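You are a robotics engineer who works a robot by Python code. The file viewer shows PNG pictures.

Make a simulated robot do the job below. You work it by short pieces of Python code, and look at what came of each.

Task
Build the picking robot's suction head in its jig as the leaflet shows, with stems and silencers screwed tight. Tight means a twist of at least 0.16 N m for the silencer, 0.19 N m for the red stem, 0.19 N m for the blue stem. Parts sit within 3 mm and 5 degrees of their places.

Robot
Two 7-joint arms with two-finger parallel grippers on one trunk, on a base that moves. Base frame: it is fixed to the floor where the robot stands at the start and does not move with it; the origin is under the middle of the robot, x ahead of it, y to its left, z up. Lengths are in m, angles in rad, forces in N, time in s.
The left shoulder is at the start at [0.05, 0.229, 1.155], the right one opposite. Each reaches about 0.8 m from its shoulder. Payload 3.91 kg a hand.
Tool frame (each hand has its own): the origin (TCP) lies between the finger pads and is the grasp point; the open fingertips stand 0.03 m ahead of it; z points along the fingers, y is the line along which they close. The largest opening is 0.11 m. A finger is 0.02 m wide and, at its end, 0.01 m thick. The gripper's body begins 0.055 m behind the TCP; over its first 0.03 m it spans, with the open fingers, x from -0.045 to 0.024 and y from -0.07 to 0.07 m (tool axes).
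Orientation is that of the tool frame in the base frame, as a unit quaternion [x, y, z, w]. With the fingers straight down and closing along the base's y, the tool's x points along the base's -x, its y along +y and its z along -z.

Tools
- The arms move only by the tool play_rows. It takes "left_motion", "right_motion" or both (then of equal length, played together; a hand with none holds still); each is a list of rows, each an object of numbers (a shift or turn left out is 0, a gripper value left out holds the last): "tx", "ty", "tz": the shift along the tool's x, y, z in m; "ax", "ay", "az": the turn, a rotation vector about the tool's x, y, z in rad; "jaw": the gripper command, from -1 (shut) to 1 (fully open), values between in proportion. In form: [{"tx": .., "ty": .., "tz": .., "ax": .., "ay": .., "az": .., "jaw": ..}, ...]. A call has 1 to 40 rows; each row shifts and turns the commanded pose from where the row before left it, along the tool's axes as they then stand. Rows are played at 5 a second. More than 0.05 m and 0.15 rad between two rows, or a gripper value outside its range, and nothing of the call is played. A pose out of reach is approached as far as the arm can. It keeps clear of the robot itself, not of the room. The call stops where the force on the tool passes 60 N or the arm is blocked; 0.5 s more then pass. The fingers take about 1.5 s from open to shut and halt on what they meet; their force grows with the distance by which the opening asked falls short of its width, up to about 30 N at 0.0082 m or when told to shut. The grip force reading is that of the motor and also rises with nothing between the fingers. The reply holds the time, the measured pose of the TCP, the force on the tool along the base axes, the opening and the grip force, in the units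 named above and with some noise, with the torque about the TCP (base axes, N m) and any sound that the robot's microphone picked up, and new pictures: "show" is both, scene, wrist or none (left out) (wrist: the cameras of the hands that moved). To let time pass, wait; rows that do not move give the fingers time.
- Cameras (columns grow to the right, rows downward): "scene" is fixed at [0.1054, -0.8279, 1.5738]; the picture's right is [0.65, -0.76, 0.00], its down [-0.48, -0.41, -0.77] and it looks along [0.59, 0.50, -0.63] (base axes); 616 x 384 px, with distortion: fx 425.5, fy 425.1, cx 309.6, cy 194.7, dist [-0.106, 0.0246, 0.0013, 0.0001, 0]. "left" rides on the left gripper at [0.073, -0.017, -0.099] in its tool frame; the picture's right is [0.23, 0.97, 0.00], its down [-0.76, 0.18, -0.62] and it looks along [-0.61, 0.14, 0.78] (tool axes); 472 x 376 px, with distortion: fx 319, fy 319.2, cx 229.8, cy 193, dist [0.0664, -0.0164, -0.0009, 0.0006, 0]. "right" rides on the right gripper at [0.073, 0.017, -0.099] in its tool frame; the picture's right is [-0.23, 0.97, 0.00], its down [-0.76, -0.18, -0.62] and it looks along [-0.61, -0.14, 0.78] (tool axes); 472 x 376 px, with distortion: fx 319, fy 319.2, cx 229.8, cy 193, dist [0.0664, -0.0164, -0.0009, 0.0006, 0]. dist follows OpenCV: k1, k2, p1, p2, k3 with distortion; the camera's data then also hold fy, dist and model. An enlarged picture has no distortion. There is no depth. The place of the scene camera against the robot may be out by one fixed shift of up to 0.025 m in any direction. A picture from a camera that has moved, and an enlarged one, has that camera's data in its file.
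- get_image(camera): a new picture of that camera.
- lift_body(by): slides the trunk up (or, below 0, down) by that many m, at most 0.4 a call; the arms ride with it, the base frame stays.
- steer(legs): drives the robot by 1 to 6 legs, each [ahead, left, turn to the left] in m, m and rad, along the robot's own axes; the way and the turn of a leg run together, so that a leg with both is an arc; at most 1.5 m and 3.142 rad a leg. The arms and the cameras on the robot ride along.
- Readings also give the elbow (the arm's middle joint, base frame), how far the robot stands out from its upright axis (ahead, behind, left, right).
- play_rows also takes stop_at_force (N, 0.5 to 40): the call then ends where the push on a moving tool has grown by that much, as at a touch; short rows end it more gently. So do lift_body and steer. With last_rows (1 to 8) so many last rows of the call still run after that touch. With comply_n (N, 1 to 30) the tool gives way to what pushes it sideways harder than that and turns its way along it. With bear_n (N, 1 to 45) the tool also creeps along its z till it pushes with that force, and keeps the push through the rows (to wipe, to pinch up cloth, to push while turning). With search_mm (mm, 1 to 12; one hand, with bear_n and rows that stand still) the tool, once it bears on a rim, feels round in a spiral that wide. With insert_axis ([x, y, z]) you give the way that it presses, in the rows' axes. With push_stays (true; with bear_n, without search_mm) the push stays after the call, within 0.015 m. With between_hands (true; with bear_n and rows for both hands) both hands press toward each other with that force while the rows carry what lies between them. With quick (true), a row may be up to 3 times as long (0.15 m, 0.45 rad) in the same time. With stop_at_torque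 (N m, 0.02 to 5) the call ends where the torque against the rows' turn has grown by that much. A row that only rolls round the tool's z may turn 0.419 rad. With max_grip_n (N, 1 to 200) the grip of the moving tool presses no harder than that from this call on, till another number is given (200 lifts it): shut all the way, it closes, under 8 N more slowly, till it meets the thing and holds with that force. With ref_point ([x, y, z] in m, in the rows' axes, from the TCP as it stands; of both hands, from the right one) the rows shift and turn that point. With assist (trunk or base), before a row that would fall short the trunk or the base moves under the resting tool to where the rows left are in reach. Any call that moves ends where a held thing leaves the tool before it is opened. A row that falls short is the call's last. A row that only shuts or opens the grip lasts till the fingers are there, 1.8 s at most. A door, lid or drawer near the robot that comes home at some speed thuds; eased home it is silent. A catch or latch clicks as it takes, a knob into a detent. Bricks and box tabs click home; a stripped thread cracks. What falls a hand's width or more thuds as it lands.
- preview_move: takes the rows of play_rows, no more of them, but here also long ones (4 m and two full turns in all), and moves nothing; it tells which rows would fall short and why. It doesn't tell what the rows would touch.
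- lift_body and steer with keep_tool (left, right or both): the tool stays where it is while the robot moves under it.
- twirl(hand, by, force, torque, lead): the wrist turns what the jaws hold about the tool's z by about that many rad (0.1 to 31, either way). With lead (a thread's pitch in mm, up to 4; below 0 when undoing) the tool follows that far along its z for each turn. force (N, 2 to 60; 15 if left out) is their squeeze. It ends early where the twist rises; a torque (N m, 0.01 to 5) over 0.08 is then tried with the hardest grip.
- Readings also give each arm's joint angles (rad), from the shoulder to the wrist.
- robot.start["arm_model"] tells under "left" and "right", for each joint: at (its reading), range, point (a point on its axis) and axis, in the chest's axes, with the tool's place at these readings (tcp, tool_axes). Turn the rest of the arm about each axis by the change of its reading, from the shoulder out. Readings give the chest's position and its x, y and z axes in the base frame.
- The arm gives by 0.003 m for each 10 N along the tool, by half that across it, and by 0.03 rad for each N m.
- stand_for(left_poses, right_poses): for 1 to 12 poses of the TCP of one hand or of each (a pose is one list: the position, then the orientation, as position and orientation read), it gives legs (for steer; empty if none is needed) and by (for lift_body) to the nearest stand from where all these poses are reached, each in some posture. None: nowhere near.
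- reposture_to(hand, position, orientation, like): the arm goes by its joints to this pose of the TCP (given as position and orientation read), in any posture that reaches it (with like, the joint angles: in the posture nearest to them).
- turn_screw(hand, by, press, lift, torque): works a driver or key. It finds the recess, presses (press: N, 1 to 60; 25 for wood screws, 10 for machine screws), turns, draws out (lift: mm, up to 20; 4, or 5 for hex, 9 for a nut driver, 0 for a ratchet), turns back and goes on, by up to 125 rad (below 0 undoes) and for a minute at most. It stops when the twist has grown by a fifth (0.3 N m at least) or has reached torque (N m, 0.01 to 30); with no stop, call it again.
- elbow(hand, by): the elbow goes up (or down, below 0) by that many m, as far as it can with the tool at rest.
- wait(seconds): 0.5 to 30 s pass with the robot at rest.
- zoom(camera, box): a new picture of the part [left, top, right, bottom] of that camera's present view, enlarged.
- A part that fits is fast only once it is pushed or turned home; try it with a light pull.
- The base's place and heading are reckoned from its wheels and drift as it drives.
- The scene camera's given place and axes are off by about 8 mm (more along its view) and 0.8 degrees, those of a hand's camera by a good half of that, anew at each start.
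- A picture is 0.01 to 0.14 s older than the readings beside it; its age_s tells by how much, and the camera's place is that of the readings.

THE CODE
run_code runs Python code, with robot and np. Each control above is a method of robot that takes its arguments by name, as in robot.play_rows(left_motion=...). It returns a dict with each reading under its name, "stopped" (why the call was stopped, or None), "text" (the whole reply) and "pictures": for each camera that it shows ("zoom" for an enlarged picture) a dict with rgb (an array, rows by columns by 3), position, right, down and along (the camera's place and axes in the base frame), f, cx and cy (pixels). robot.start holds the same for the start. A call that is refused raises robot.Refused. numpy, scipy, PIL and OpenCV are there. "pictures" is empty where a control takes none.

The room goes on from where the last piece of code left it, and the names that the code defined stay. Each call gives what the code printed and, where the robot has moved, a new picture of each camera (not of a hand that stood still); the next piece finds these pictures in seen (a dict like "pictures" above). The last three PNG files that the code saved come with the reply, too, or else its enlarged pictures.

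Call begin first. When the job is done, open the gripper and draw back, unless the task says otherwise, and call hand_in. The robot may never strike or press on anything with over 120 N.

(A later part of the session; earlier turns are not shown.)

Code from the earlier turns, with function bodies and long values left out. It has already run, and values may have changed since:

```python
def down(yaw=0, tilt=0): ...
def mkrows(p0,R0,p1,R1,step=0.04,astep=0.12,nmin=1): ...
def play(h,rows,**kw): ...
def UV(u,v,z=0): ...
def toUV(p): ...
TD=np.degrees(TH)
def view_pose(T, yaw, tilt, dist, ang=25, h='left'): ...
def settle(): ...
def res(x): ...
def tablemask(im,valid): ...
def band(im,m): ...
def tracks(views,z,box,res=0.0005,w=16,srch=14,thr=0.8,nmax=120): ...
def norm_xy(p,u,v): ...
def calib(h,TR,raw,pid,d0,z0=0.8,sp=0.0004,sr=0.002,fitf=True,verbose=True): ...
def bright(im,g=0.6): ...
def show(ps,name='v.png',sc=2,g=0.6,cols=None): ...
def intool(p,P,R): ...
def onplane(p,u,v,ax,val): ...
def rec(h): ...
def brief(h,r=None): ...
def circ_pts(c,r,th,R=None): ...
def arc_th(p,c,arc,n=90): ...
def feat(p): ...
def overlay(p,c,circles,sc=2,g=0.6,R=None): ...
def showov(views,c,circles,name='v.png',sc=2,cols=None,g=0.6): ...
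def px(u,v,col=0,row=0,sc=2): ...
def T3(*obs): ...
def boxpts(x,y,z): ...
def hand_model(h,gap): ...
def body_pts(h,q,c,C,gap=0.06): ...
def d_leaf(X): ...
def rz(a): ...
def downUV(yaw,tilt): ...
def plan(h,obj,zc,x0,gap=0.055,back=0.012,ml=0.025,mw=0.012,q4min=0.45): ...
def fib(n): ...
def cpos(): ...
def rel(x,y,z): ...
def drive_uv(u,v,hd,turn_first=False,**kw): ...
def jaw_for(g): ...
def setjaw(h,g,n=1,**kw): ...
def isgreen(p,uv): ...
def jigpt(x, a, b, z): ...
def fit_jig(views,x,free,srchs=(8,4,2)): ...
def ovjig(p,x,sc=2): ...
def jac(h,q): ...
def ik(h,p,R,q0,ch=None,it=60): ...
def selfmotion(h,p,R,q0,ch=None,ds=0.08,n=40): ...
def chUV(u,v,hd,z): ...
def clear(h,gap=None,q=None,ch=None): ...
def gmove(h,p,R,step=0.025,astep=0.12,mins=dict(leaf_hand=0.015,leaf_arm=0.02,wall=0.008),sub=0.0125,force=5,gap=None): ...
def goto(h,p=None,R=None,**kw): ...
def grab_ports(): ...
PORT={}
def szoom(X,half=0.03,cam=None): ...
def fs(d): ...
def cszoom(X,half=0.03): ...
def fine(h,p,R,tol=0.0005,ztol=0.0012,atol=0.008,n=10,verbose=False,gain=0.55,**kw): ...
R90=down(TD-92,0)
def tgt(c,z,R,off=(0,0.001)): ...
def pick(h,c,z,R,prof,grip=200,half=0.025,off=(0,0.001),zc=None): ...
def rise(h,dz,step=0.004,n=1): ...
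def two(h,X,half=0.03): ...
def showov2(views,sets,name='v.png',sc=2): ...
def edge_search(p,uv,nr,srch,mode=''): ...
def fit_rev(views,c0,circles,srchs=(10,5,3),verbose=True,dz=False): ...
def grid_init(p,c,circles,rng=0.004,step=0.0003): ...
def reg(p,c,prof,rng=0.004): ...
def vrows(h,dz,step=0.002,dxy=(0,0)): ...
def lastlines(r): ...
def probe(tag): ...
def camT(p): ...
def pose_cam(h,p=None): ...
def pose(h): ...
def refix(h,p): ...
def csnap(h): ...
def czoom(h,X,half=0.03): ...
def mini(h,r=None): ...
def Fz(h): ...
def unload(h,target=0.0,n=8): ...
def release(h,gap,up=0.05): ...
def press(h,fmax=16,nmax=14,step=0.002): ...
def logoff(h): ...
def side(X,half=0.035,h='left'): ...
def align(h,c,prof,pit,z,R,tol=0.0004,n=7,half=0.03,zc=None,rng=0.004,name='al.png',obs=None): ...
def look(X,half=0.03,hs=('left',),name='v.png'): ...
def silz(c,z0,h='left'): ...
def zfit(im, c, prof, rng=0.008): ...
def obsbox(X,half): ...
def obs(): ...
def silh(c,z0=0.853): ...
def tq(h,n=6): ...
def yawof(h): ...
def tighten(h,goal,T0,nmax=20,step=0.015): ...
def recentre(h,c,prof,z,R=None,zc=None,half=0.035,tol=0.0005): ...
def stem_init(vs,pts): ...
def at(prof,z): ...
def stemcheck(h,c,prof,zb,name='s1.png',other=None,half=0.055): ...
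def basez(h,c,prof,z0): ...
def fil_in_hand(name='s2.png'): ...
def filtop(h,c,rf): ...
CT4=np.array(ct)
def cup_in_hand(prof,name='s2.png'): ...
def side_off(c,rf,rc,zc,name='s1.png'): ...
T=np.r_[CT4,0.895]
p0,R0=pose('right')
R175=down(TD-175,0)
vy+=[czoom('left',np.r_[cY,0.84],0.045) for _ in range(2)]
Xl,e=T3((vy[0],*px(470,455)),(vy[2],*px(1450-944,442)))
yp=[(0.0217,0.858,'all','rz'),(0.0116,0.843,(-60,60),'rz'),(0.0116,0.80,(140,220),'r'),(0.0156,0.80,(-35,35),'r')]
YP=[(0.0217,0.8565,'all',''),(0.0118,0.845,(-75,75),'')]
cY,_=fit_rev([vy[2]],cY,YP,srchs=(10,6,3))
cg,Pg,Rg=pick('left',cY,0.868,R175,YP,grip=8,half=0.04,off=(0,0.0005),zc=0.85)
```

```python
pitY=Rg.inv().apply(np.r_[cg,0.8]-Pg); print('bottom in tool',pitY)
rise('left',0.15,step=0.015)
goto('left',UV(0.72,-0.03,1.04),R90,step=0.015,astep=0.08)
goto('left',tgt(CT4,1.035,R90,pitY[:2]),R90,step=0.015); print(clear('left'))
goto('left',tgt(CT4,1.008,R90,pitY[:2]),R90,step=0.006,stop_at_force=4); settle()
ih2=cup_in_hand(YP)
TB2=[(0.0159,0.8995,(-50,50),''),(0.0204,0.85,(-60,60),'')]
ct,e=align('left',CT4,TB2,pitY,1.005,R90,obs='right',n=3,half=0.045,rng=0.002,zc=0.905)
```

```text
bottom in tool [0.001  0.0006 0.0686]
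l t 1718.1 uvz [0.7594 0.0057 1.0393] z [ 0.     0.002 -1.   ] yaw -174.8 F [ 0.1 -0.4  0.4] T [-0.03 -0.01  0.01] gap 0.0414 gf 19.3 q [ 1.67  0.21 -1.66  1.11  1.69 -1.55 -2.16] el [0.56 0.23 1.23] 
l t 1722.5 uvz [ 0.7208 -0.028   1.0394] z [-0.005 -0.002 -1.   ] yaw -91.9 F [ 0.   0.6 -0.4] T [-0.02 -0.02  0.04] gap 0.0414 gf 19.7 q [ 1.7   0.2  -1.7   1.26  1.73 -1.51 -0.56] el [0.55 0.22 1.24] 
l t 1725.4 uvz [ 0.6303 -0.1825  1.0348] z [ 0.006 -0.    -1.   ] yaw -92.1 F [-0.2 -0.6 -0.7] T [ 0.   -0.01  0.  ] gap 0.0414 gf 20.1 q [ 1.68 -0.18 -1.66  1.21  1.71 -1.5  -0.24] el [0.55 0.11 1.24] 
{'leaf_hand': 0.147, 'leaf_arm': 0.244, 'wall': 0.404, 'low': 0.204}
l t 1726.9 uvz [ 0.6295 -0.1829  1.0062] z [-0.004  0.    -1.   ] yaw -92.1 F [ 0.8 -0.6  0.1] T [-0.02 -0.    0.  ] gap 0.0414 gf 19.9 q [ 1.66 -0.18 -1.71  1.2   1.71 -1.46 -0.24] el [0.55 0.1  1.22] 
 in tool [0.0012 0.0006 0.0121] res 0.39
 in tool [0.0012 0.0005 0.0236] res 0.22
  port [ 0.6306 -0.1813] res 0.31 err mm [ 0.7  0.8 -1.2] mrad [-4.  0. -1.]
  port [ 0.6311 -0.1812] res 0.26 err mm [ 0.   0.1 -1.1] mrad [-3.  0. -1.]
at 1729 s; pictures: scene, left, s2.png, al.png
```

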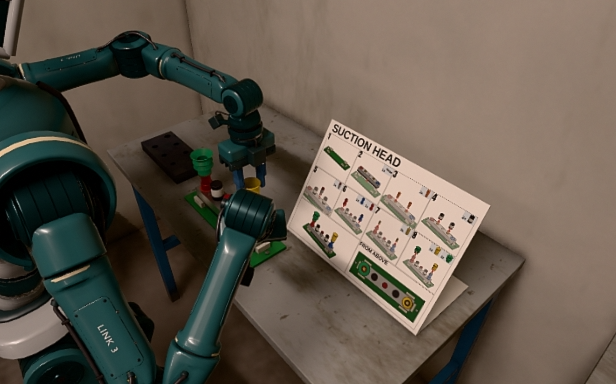

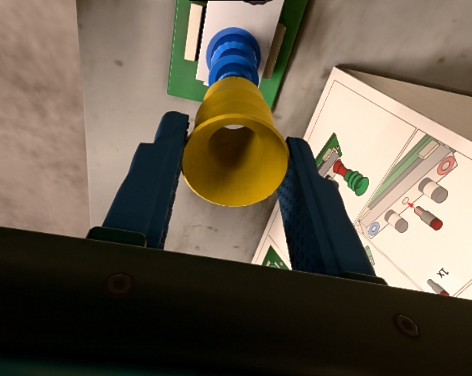

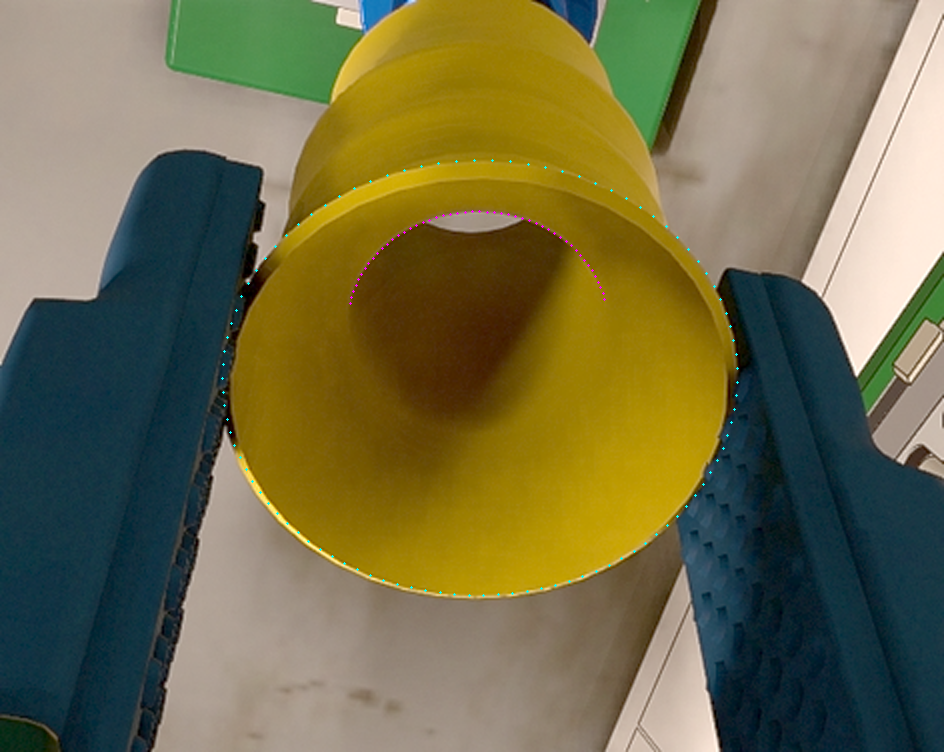

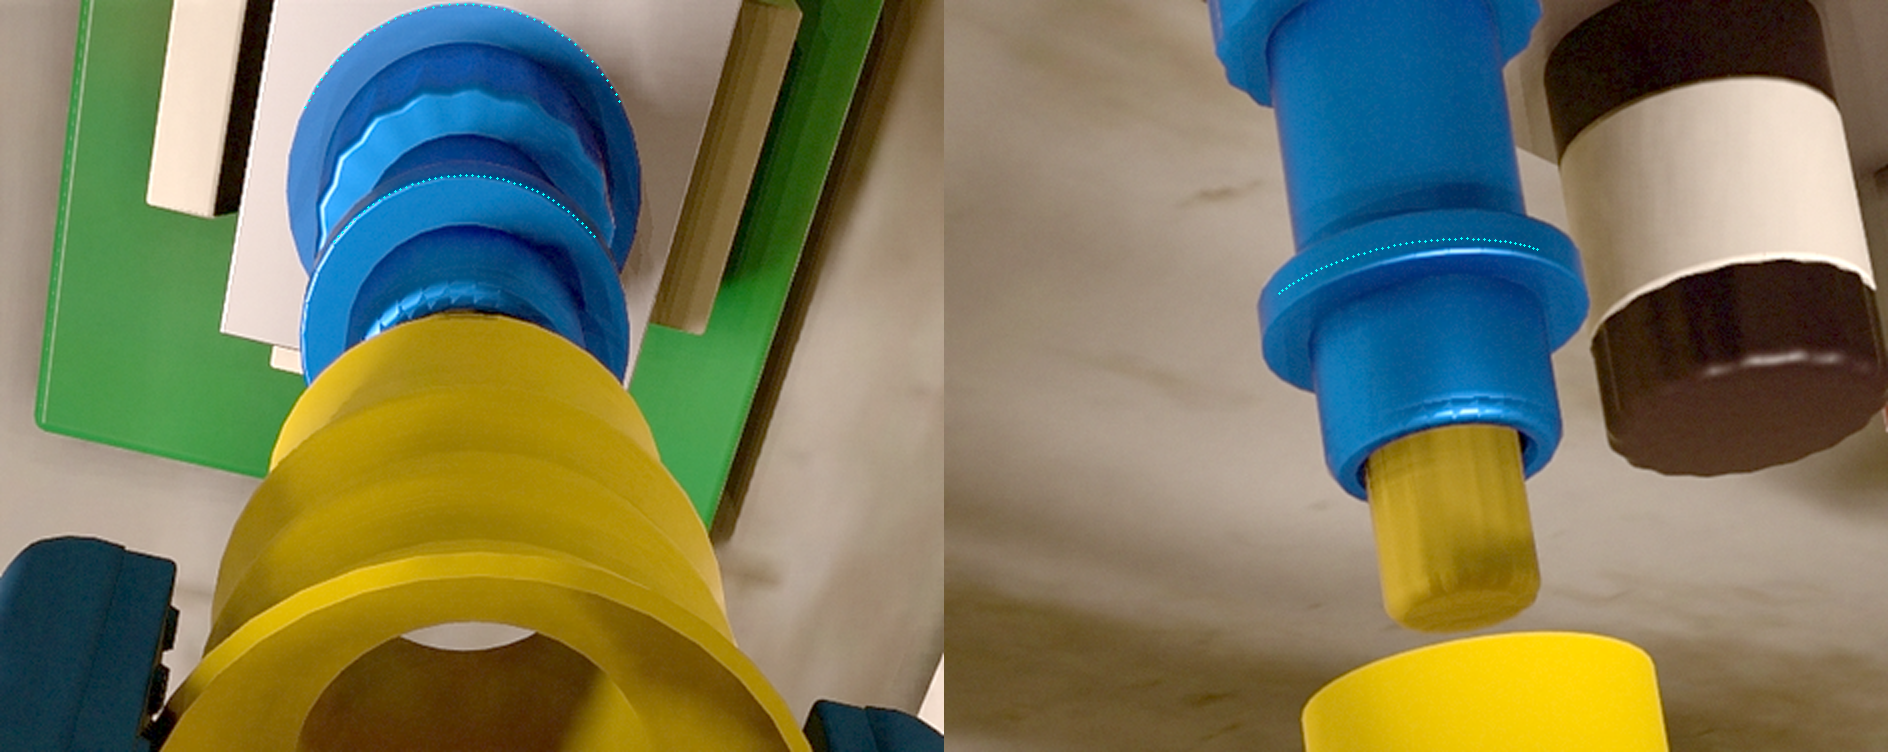

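```python
TB2=[(0.0159,0.8995,(-42,42),''),(0.0204,0.85,(-60,60),'')]
ct,e=align('left',ct,TB2,pitY,0.9885,R90,obs='right',n=6,half=0.048,rng=0.0015,zc=0.903)
o,lat=side_off(ct,0.0159,0.0162,pose('left')[0][2]-0.0686,'s2.png')
if abs(o)<0.0007 and np.linalg.norm(e[:2])<0.0007:
    r=play('left',vrows('left',0.023,0.001),stop_at_force=5); mini('left',r); settle(); mini('left')
X=np.r_[ct,0.92]
show([czoom('left',np.r_[ct,0.945],0.045),czoom('right',X,0.055)],'s1.png')
```

```text
port [ 0.631  -0.1812] res 0.23 err mm [  0.    0.1 -17.6] mrad [-3.  0. -1.]
  port [ 0.6313 -0.181 ] res 0.25 err mm [ 0.1  0.3 -4.7] mrad [-3.  1. -1.]
  port [ 0.6307 -0.1813] res 0.28 err mm [ 0.   0.2 -1.8] mrad [-4.  1. -1.]
  port [ 0.6311 -0.1812] res 0.19 err mm [ 0.   0.4 -0.4] mrad [-4.  1. -0.]
view dir [0.62 0.79] lateral dir [-0.79  0.62] lateral mm -0.88 along mm -0.81 r 0.0159 res 0.42
at 1734 s; pictures: scene, left, al.png, s2.png, s1.png
```

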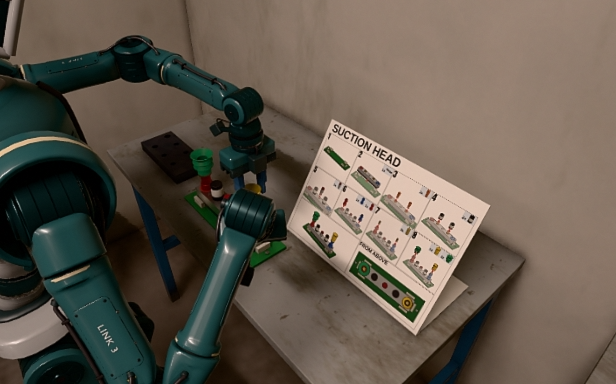

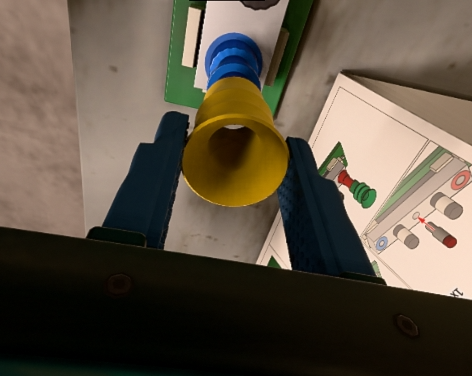

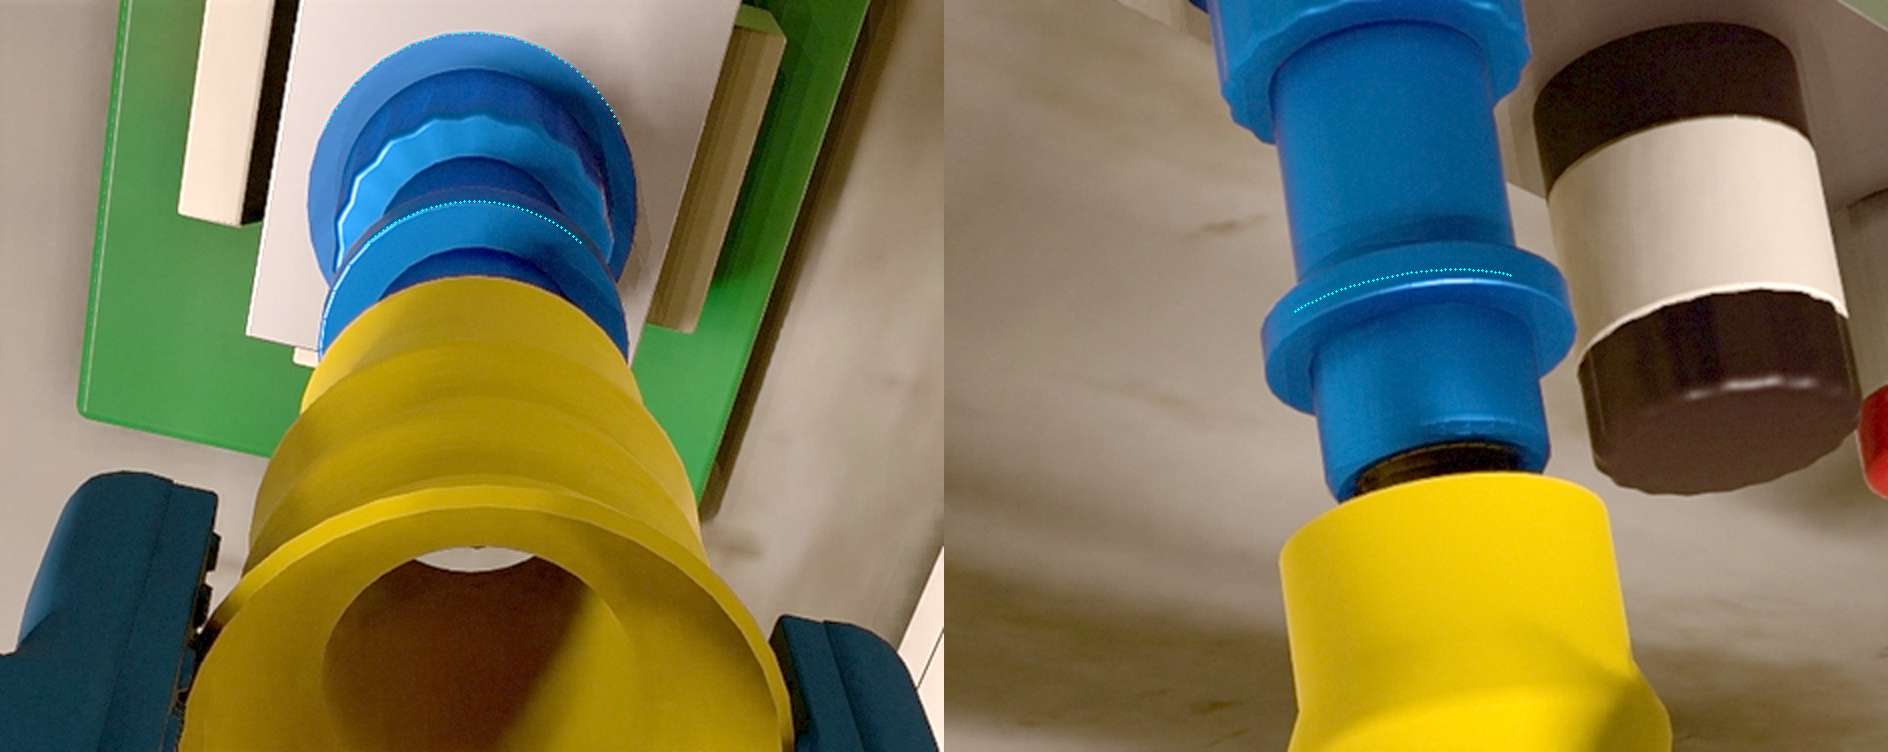

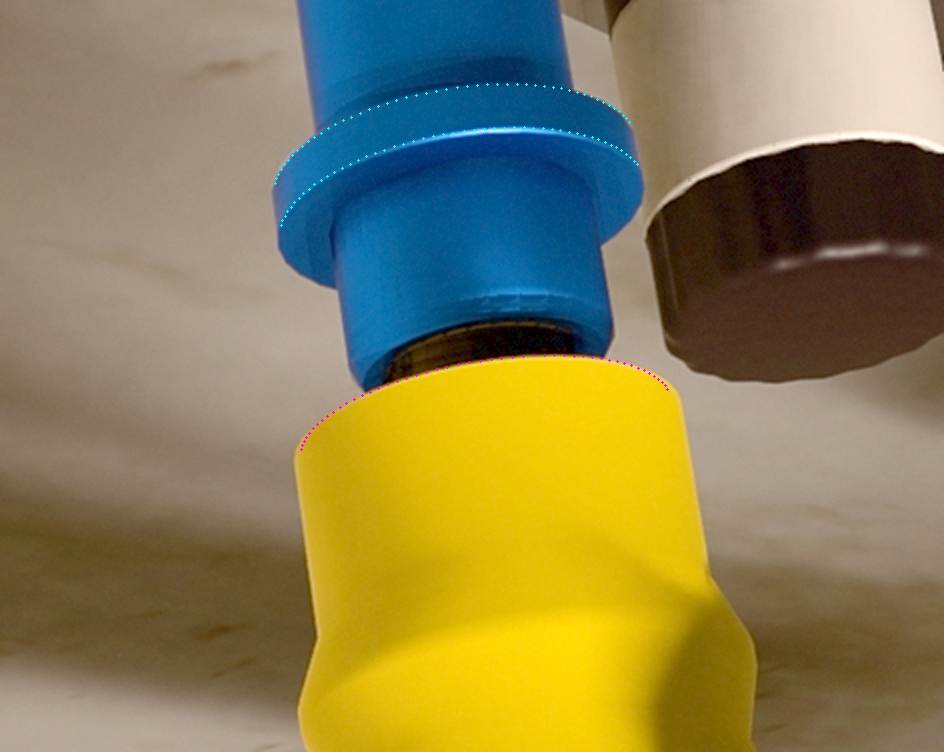

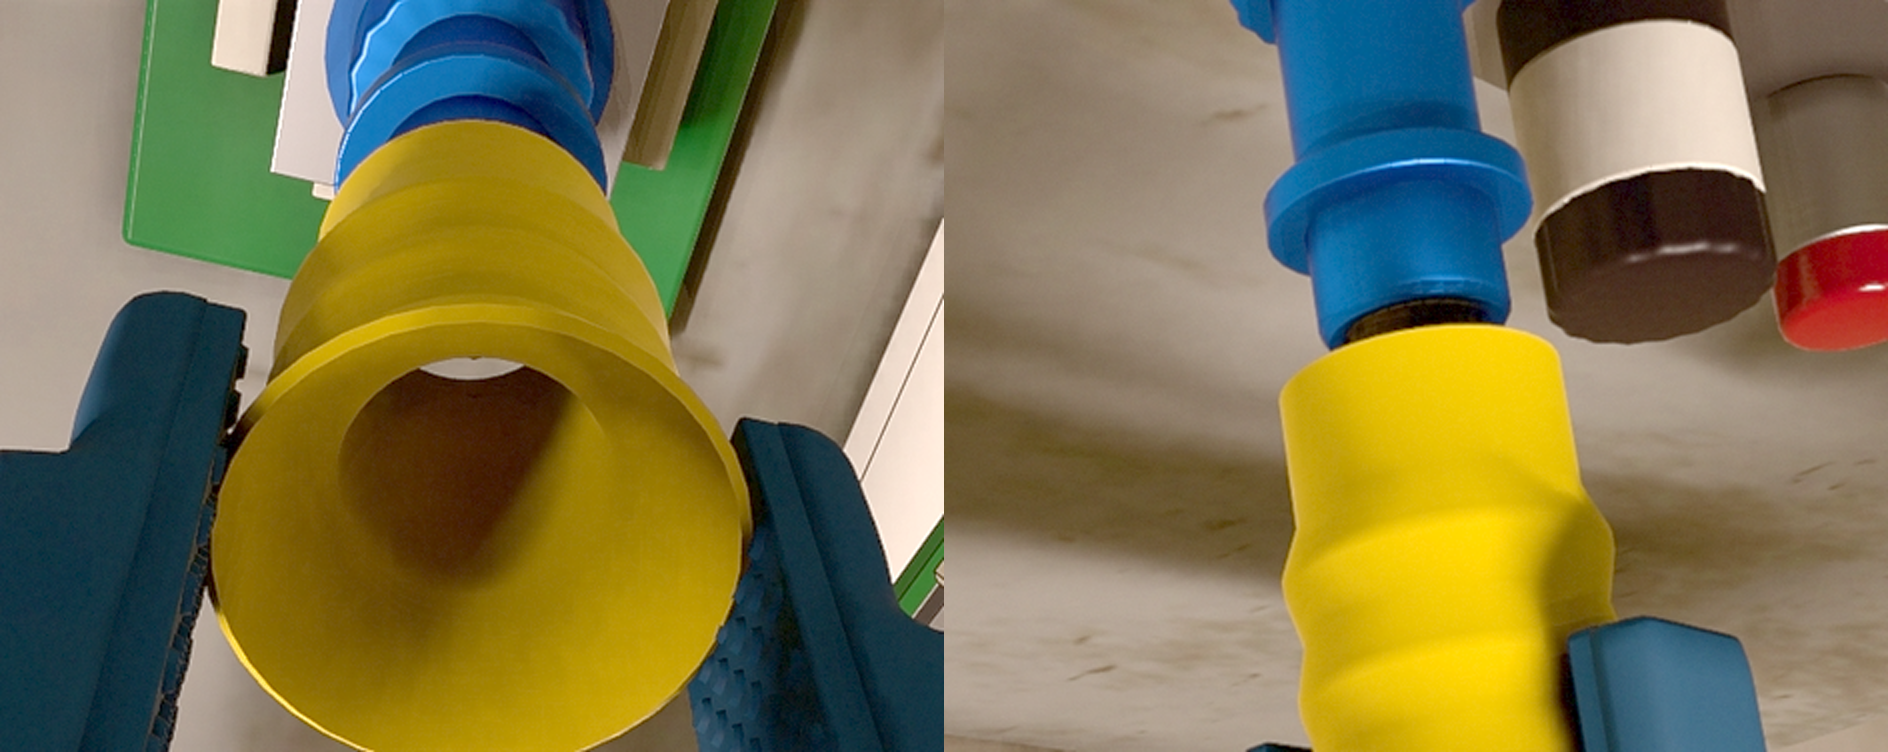

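```python
pitY2=pitY+[-0.0007,0,0]
ct,e=align('left',ct,TB2,pitY2,0.9885,R90,obs='right',n=5,half=0.048,rng=0.0015,zc=0.903,name='al.png')
o,lat=side_off(ct,0.0159,0.0162,pose('left')[0][2]-0.0686,'s2.png')
if abs(o)<0.0008 and np.linalg.norm(e[:2])<0.0007:
    r=play('left',vrows('left',0.023,0.001),stop_at_force=5); mini('left',r); settle(); mini('left')
show([czoom('left',np.r_[ct,0.945],0.045),czoom('right',X,0.055)],'s1.png')
```

```text
port [ 0.6316 -0.1814] res 0.33 err mm [ 0.1  0.9 -1.1] mrad [-3.  1. -0.]
  port [ 0.6313 -0.1812] res 0.26 err mm [ 0.1 -0.5  0.4] mrad [-4.  1. -1.]
  port [ 0.6305 -0.1815] res 0.22 err mm [-0.7  0.3 -0.3] mrad [-3.  1. -2.]
  port [ 0.6309 -0.181 ] res 0.19 err mm [ 0.2 -0.3 -0.3] mrad [-4.  1. -1.]
view dir [0.62 0.79] lateral dir [-0.79  0.62] lateral mm 0.02 along mm -0.53 r 0.0159 res 0.43
   uvz [ 0.6305 -0.1814  0.9686] F [-1.   0.6  0.1] T [-0.02 -0.07  0.02] gap 0.0414 heard: snap | stopped in row 24 (left hand): the force on the tool changed by as much as was asked; the commanded pose now lies on the row's line, as far along as the tool got
   uvz [ 0.6302 -0.1814  0.9686] F [-0.7 -0.1 -0.2] T [-0.03 -0.1   0.02] gap 0.0414
at 1743 s; pictures: scene, left, al.png, s2.png, s1.png
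```

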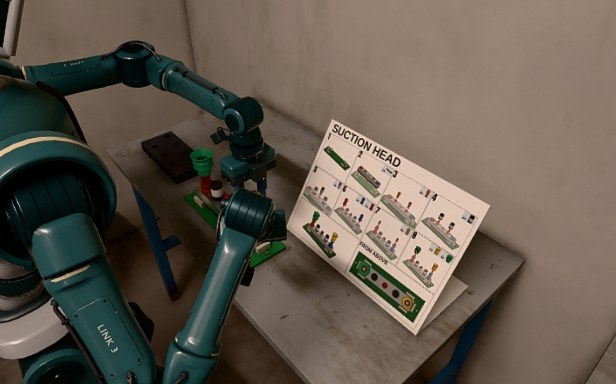

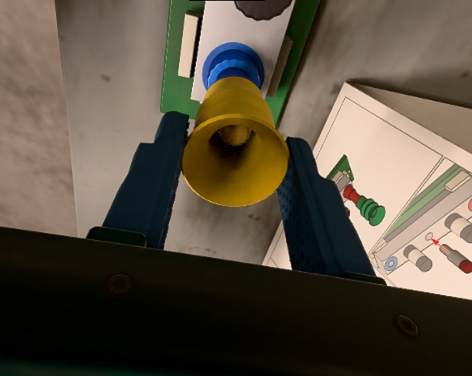

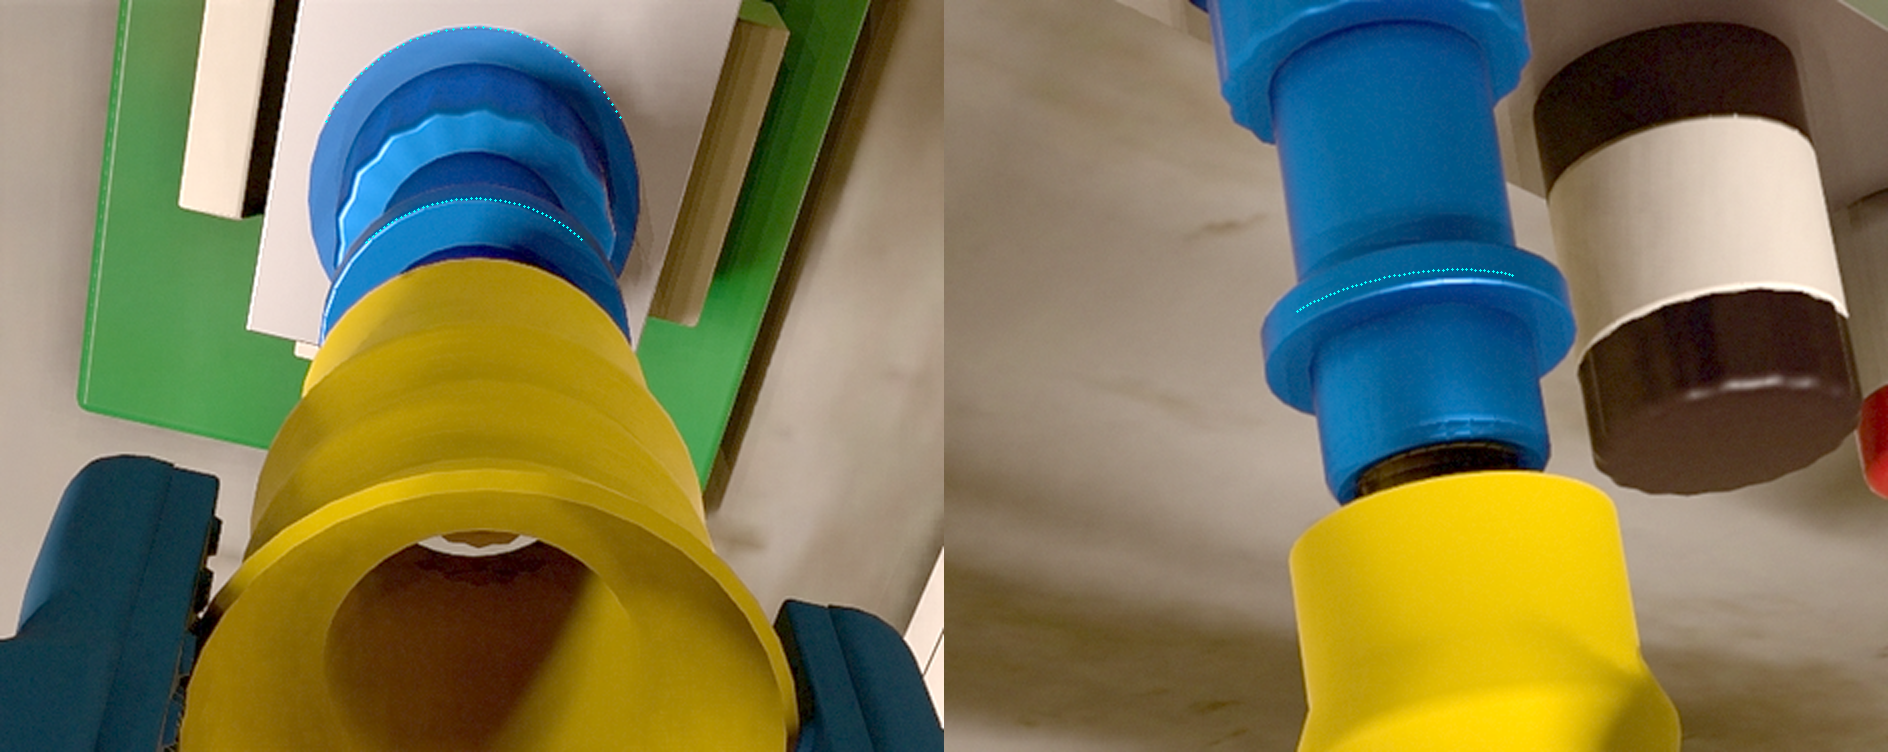

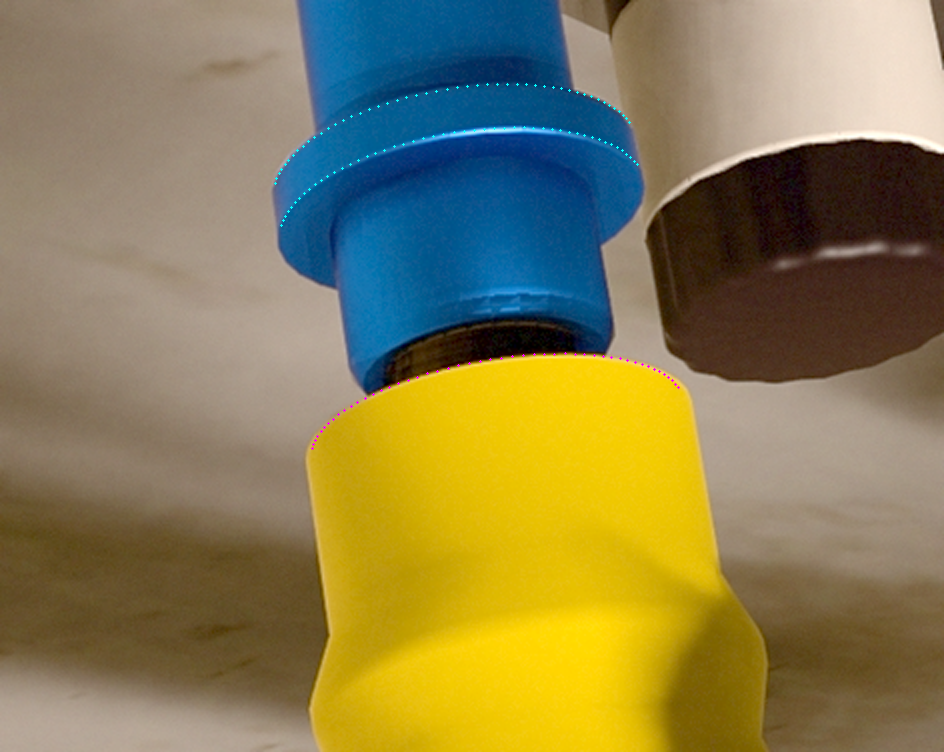

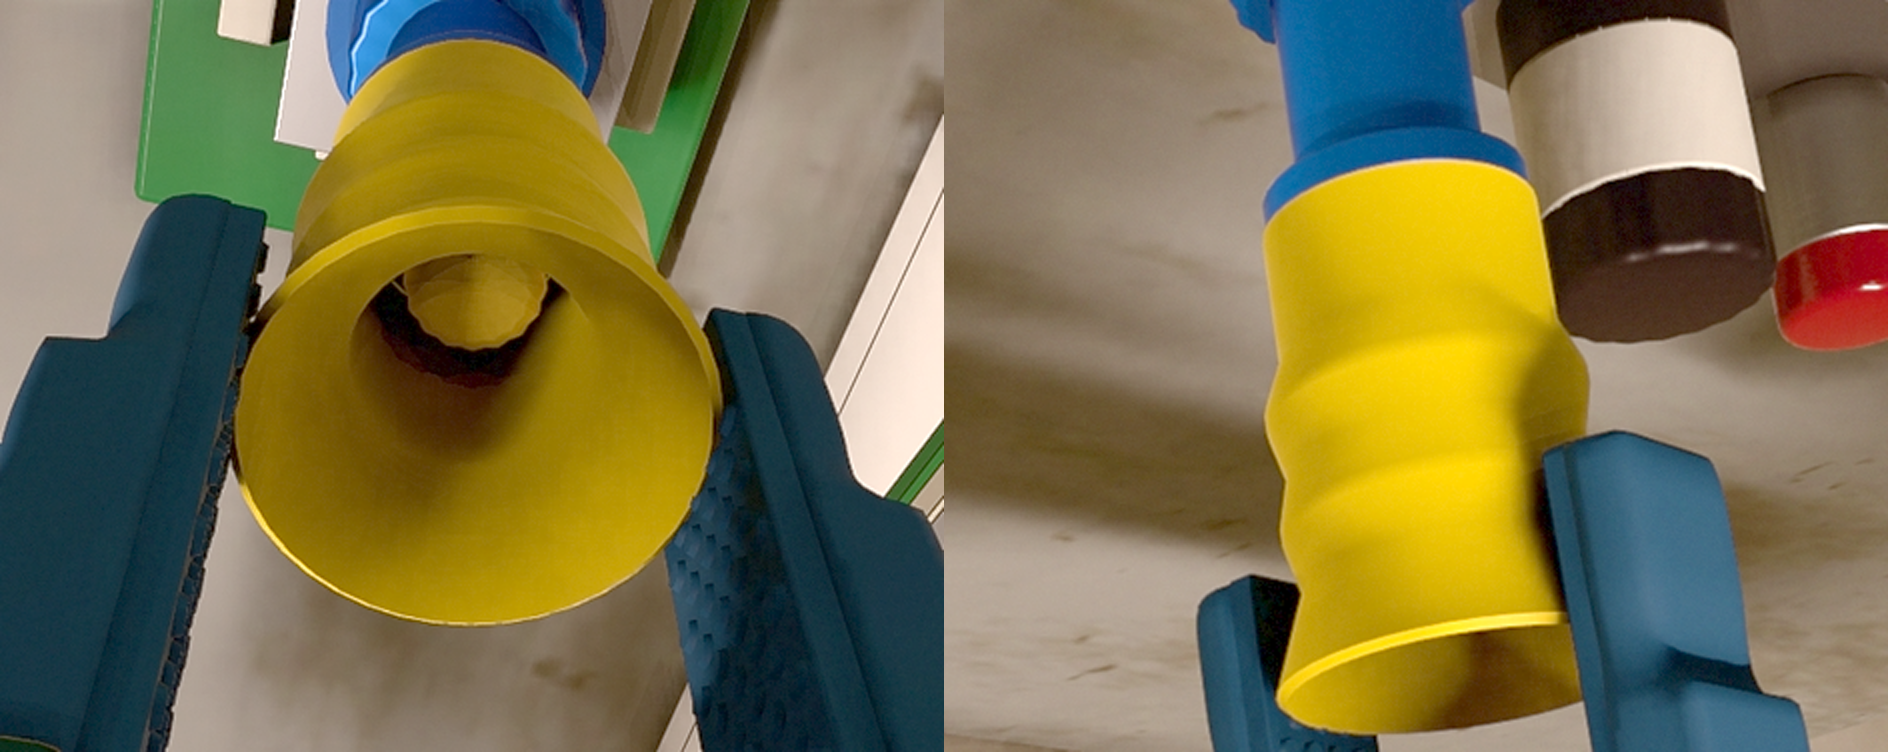

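```python
press('left',8,nmax=4,step=0.0015)
unload('left',0); unload('left',-3.5,n=3); unload('left',0)
release('left',0.064,0.075); settle()
show([czoom('left',np.r_[ct,0.94],0.05),czoom('right',np.r_[ct,0.89],0.11)],'s1.png')
```

```text
uvz [ 0.6304 -0.181   0.9686] F [-0.3  1.4  1.2] T [ 0.01 -0.1  -0.01] gap 0.0414 
   uvz [ 0.6304 -0.1815  0.9689] F [-0.4 -1.   7.2] T [ 0.05 -0.04 -0.02] gap 0.0414 
   uvz [ 0.6301 -0.1828  0.9693] F [-0.2  1.7  8.5] T [ 0.08 -0.04  0.01] gap 0.0414 
   uvz [ 0.6303 -0.1824  0.969 ] F [-0.   0.8 -0.6] T [-0.05 -0.07 -0.05] gap 0.0414 
   uvz [ 0.6307 -0.1804  0.9686] F [ 0.1  0.  -3.3] T [-0.02 -0.08  0.02] gap 0.0414 
   uvz [ 0.6311 -0.1805  0.9692] F [-0.2  1.5  0. ] T [-0.01 -0.08 -0.02] gap 0.0414 
   uvz [ 0.6312 -0.1805  0.9692] F [-0.3 -0.2  0. ] T [ 0.03  0.02 -0.02] gap 0.0636
at 1757 s; pictures: scene, left, s1.png
```

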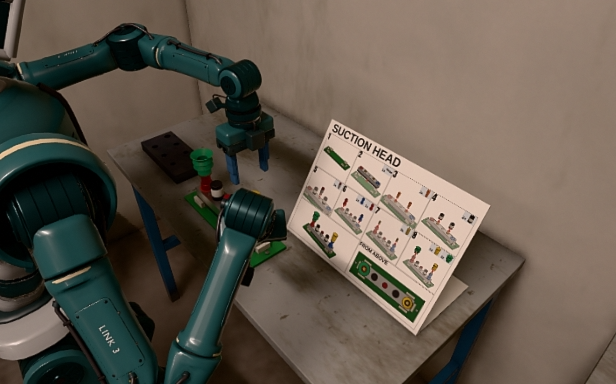

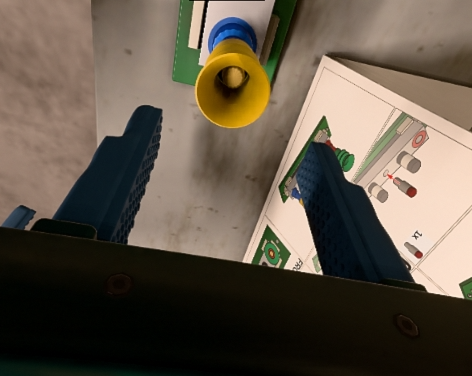

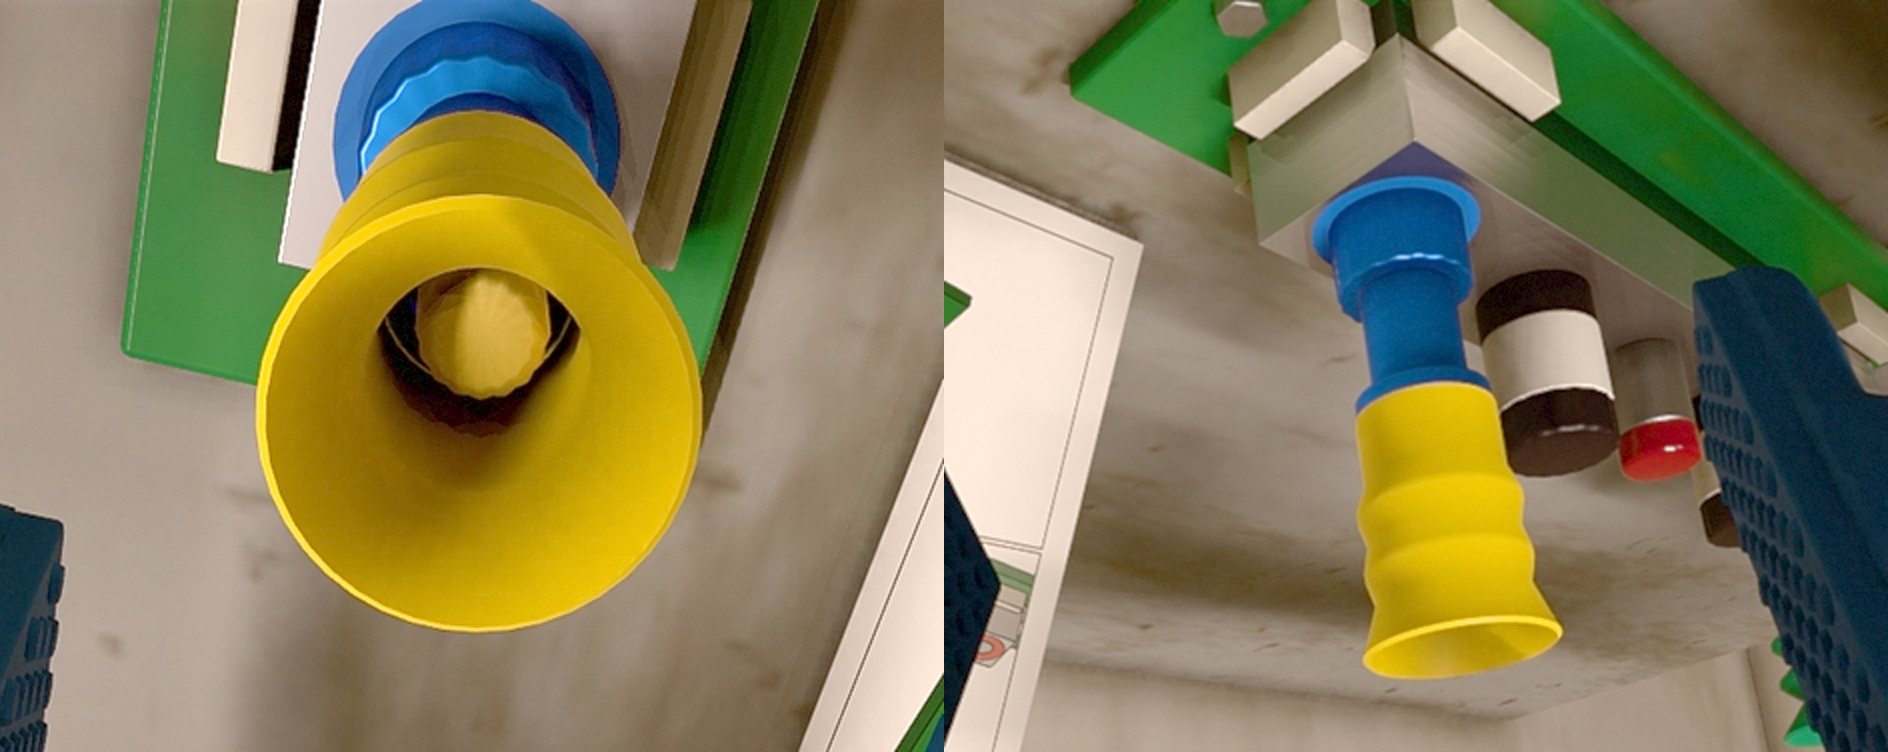

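```python
goto('left',UV(0.66,-0.07,1.10),R90,step=0.02,jaw=1.0)
goto('left',UV(0.59,-0.07,1.12),down(TD-178,0),step=0.02); settle(); print(clear('left'))
top=csnap('left')
goto('left',UV(0.56,0.12,1.11),down(TD-120,0),step=0.03)
goto('left',UV(0.50,0.33,1.09),R90,step=0.03)
p0,R0=pose('right')
for p,Rv in ((UV(0.45,-0.52,1.02),down(TD+75,-10)),(UV(0.47,-0.55,1.02),down(TD+60,-20))):
    tx=robot.preview_move(right_motion=mkrows(p0,R0,p,Rv,0.03,0.12))['text']; print(tx[:150])
    if 'every row' in tx: goto('right',p,Rv,step=0.03,jaw=1.0); break
print(clear('right'),clear('left'))
show([top],'s1.png',sc=3)
```

```text
l t 1758.8 uvz [ 0.6608 -0.0693  1.0997] z [ 0.001 -0.002 -1.   ] yaw -92.0 F [ 0.5 -0.2  0.2] T [ 0.   -0.02  0.03] gap 0.1098 gf 0.0 q [ 1.79  0.16 -1.59  1.43  1.78 -1.62 -0.34] el [0.55 0.21 1.27] 
l t 1761.8 uvz [ 0.5902 -0.0704  1.1204] z [-0.004  0.003 -1.   ] yaw -177.6 F [0.8 0.1 0. ] T [-0.02 -0.03  0.02] gap 0.1098 gf 0.0 q [ 1.76  0.2  -1.45  1.68  1.78 -1.71 -1.6 ] el [0.55 0.22 1.27] 
{'leaf_hand': 0.242, 'leaf_arm': 0.337, 'wall': 0.393, 'low': 0.289}
l t 1764.5 uvz [0.5606 0.1204 1.11  ] z [-0.001 -0.006 -1.   ] yaw -120.1 F [ 0.3  0.5 -0.5] T [-0.01 -0.02  0.03] gap 0.1098 gf 0.1 q [ 1.79  0.86 -1.49  2.14  1.83 -1.7  -0.8 ] el [0.46 0.4  1.25] 
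l t 1766.5 uvz [0.5001 0.3301 1.0909] z [-0.001  0.001 -1.   ] yaw -92.2 F [0.3 0.5 0.1] T [-0.03 -0.02 -0.03] gap 0.1098 gf 0.0 q [ 1.72  1.61 -1.44  2.24  1.74 -1.79 -0.97] el [0.25 0.49 1.21] 
every row is in reach
r t 1768.6 uvz [ 0.4508 -0.5209  1.0188] z [ 0.041  0.172 -0.984] yaw 75.1 F [ 0.7  0.2 -0.2] T [ 0.01 -0.02 -0.01] gap 0.1098 gf 0.0 q [-0.76  1.04  1.08  2.12 -1.61  1.9   1.98] el [ 0.16 -0.56  1.1 ] 
{'leaf_hand': 0.264, 'leaf_arm': 0.395, 'wall': 0.57, 'low': 0.186} {'leaf_hand': 0.542, 'leaf_arm': 0.605, 'wall': 0.521, 'low': 0.259}
at 1769 s; pictures: scene, right, left, s1.png
```

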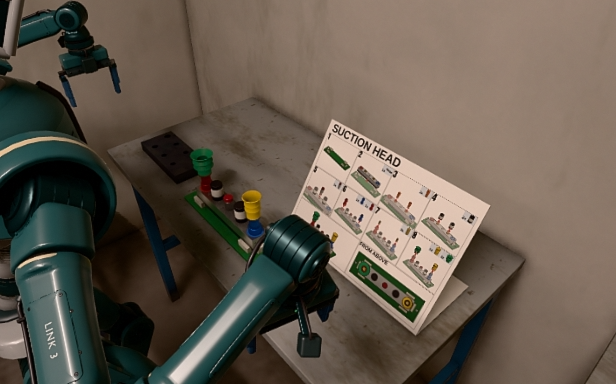

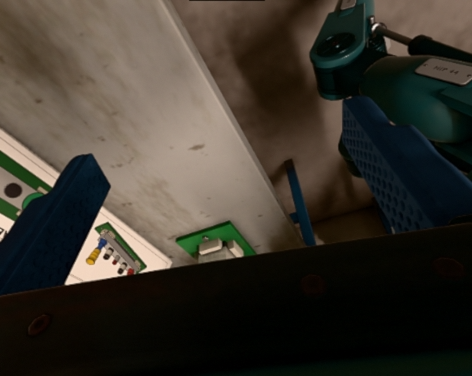

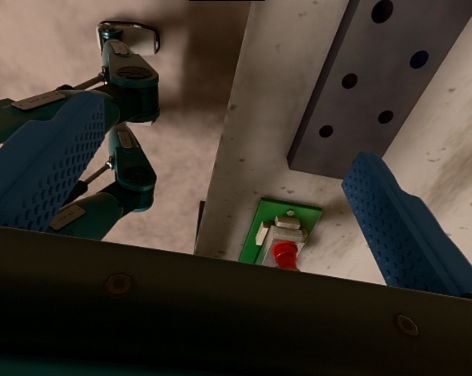

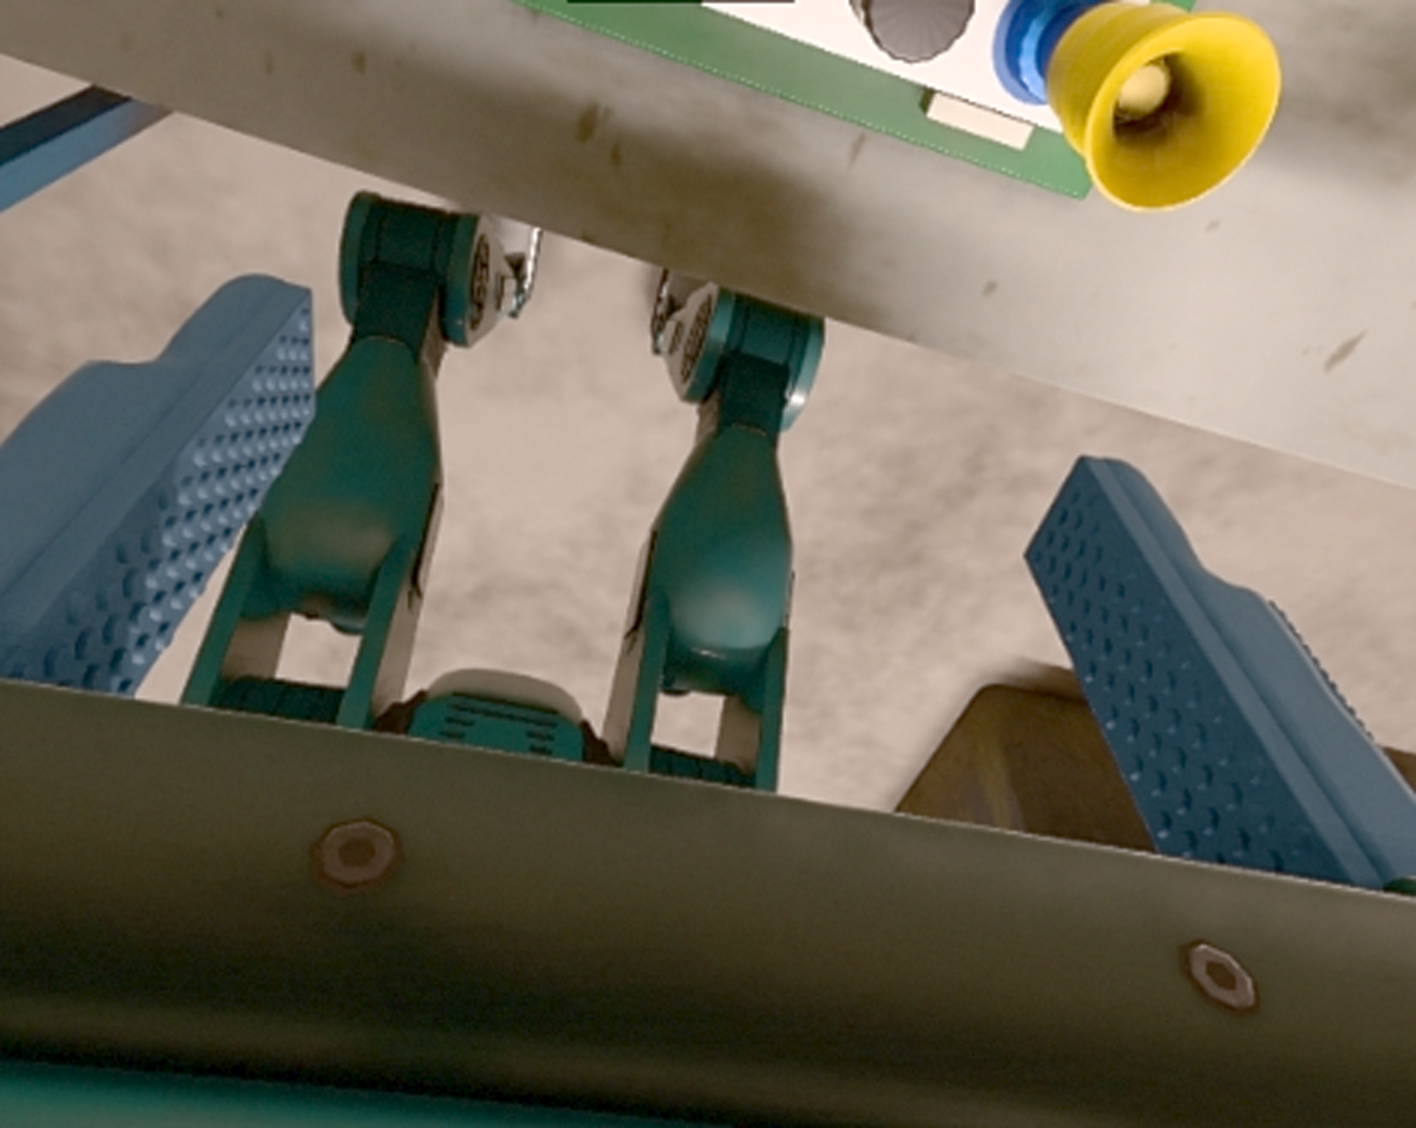

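```python
p0,R0=pose('right')
for p,Rv in ((UV(0.36,-0.60,0.95),down(TD+75,0)),(UV(0.40,-0.58,0.95),down(TD+75,0))):
    tx=robot.preview_move(right_motion=mkrows(p0,R0,p,Rv,0.03,0.12))['text']; print(tx[:150])
    if 'every row' in tx: goto('right',p,Rv,step=0.03); break
goto('left',UV(0.53,0.12,1.10),down(TD-40,0),step=0.03)
goto('left',UV(0.54,-0.06,1.10),down(TD+0,0),step=0.03); settle()
X=np.r_[PORT[2],0.88]
top=czoom('left',X,0.21)
sc=cszoom(X,0.22)
show([top['rgb'][::-1,::-1]],'s1.png',sc=3); show([sc],'s2.png')
```

```text
every row is in reach
r t 1770.2 uvz [ 0.3597 -0.5988  0.9503] z [-0.001 -0.003 -1.   ] yaw 74.8 F [ 0.3 -0.3  0.3] T [-0.02  0.01  0.03] gap 0.1098 gf 0.1 q [-0.96  0.74  1.17  2.09 -1.94  1.82  1.57] el [ 0.08 -0.5   1.07] 
l t 1772.3 uvz [0.5311 0.1199 1.0993] z [-0.003  0.006 -1.   ] yaw -39.6 F [0.1 0.2 0.8] T [-0.01  0.01 -0.03] gap 0.1098 gf 0.2 q [ 1.86  0.89 -1.57  2.25  1.86 -1.64  0.67] el [0.45 0.41 1.26] 
l t 1774.2 uvz [ 0.5381 -0.0603  1.1007] z [ 0.003  0.001 -1.   ] yaw -0.2 F [0.1 0.3 0.5] T [-0.01 -0.01  0.03] gap 0.1098 gf 0.0 q [ 1.9   0.26 -1.61  1.92  1.88 -1.51  1.63] el [0.54 0.24 1.3 ]
at 1775 s; pictures: scene, right, left, s1.png, s2.png
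```

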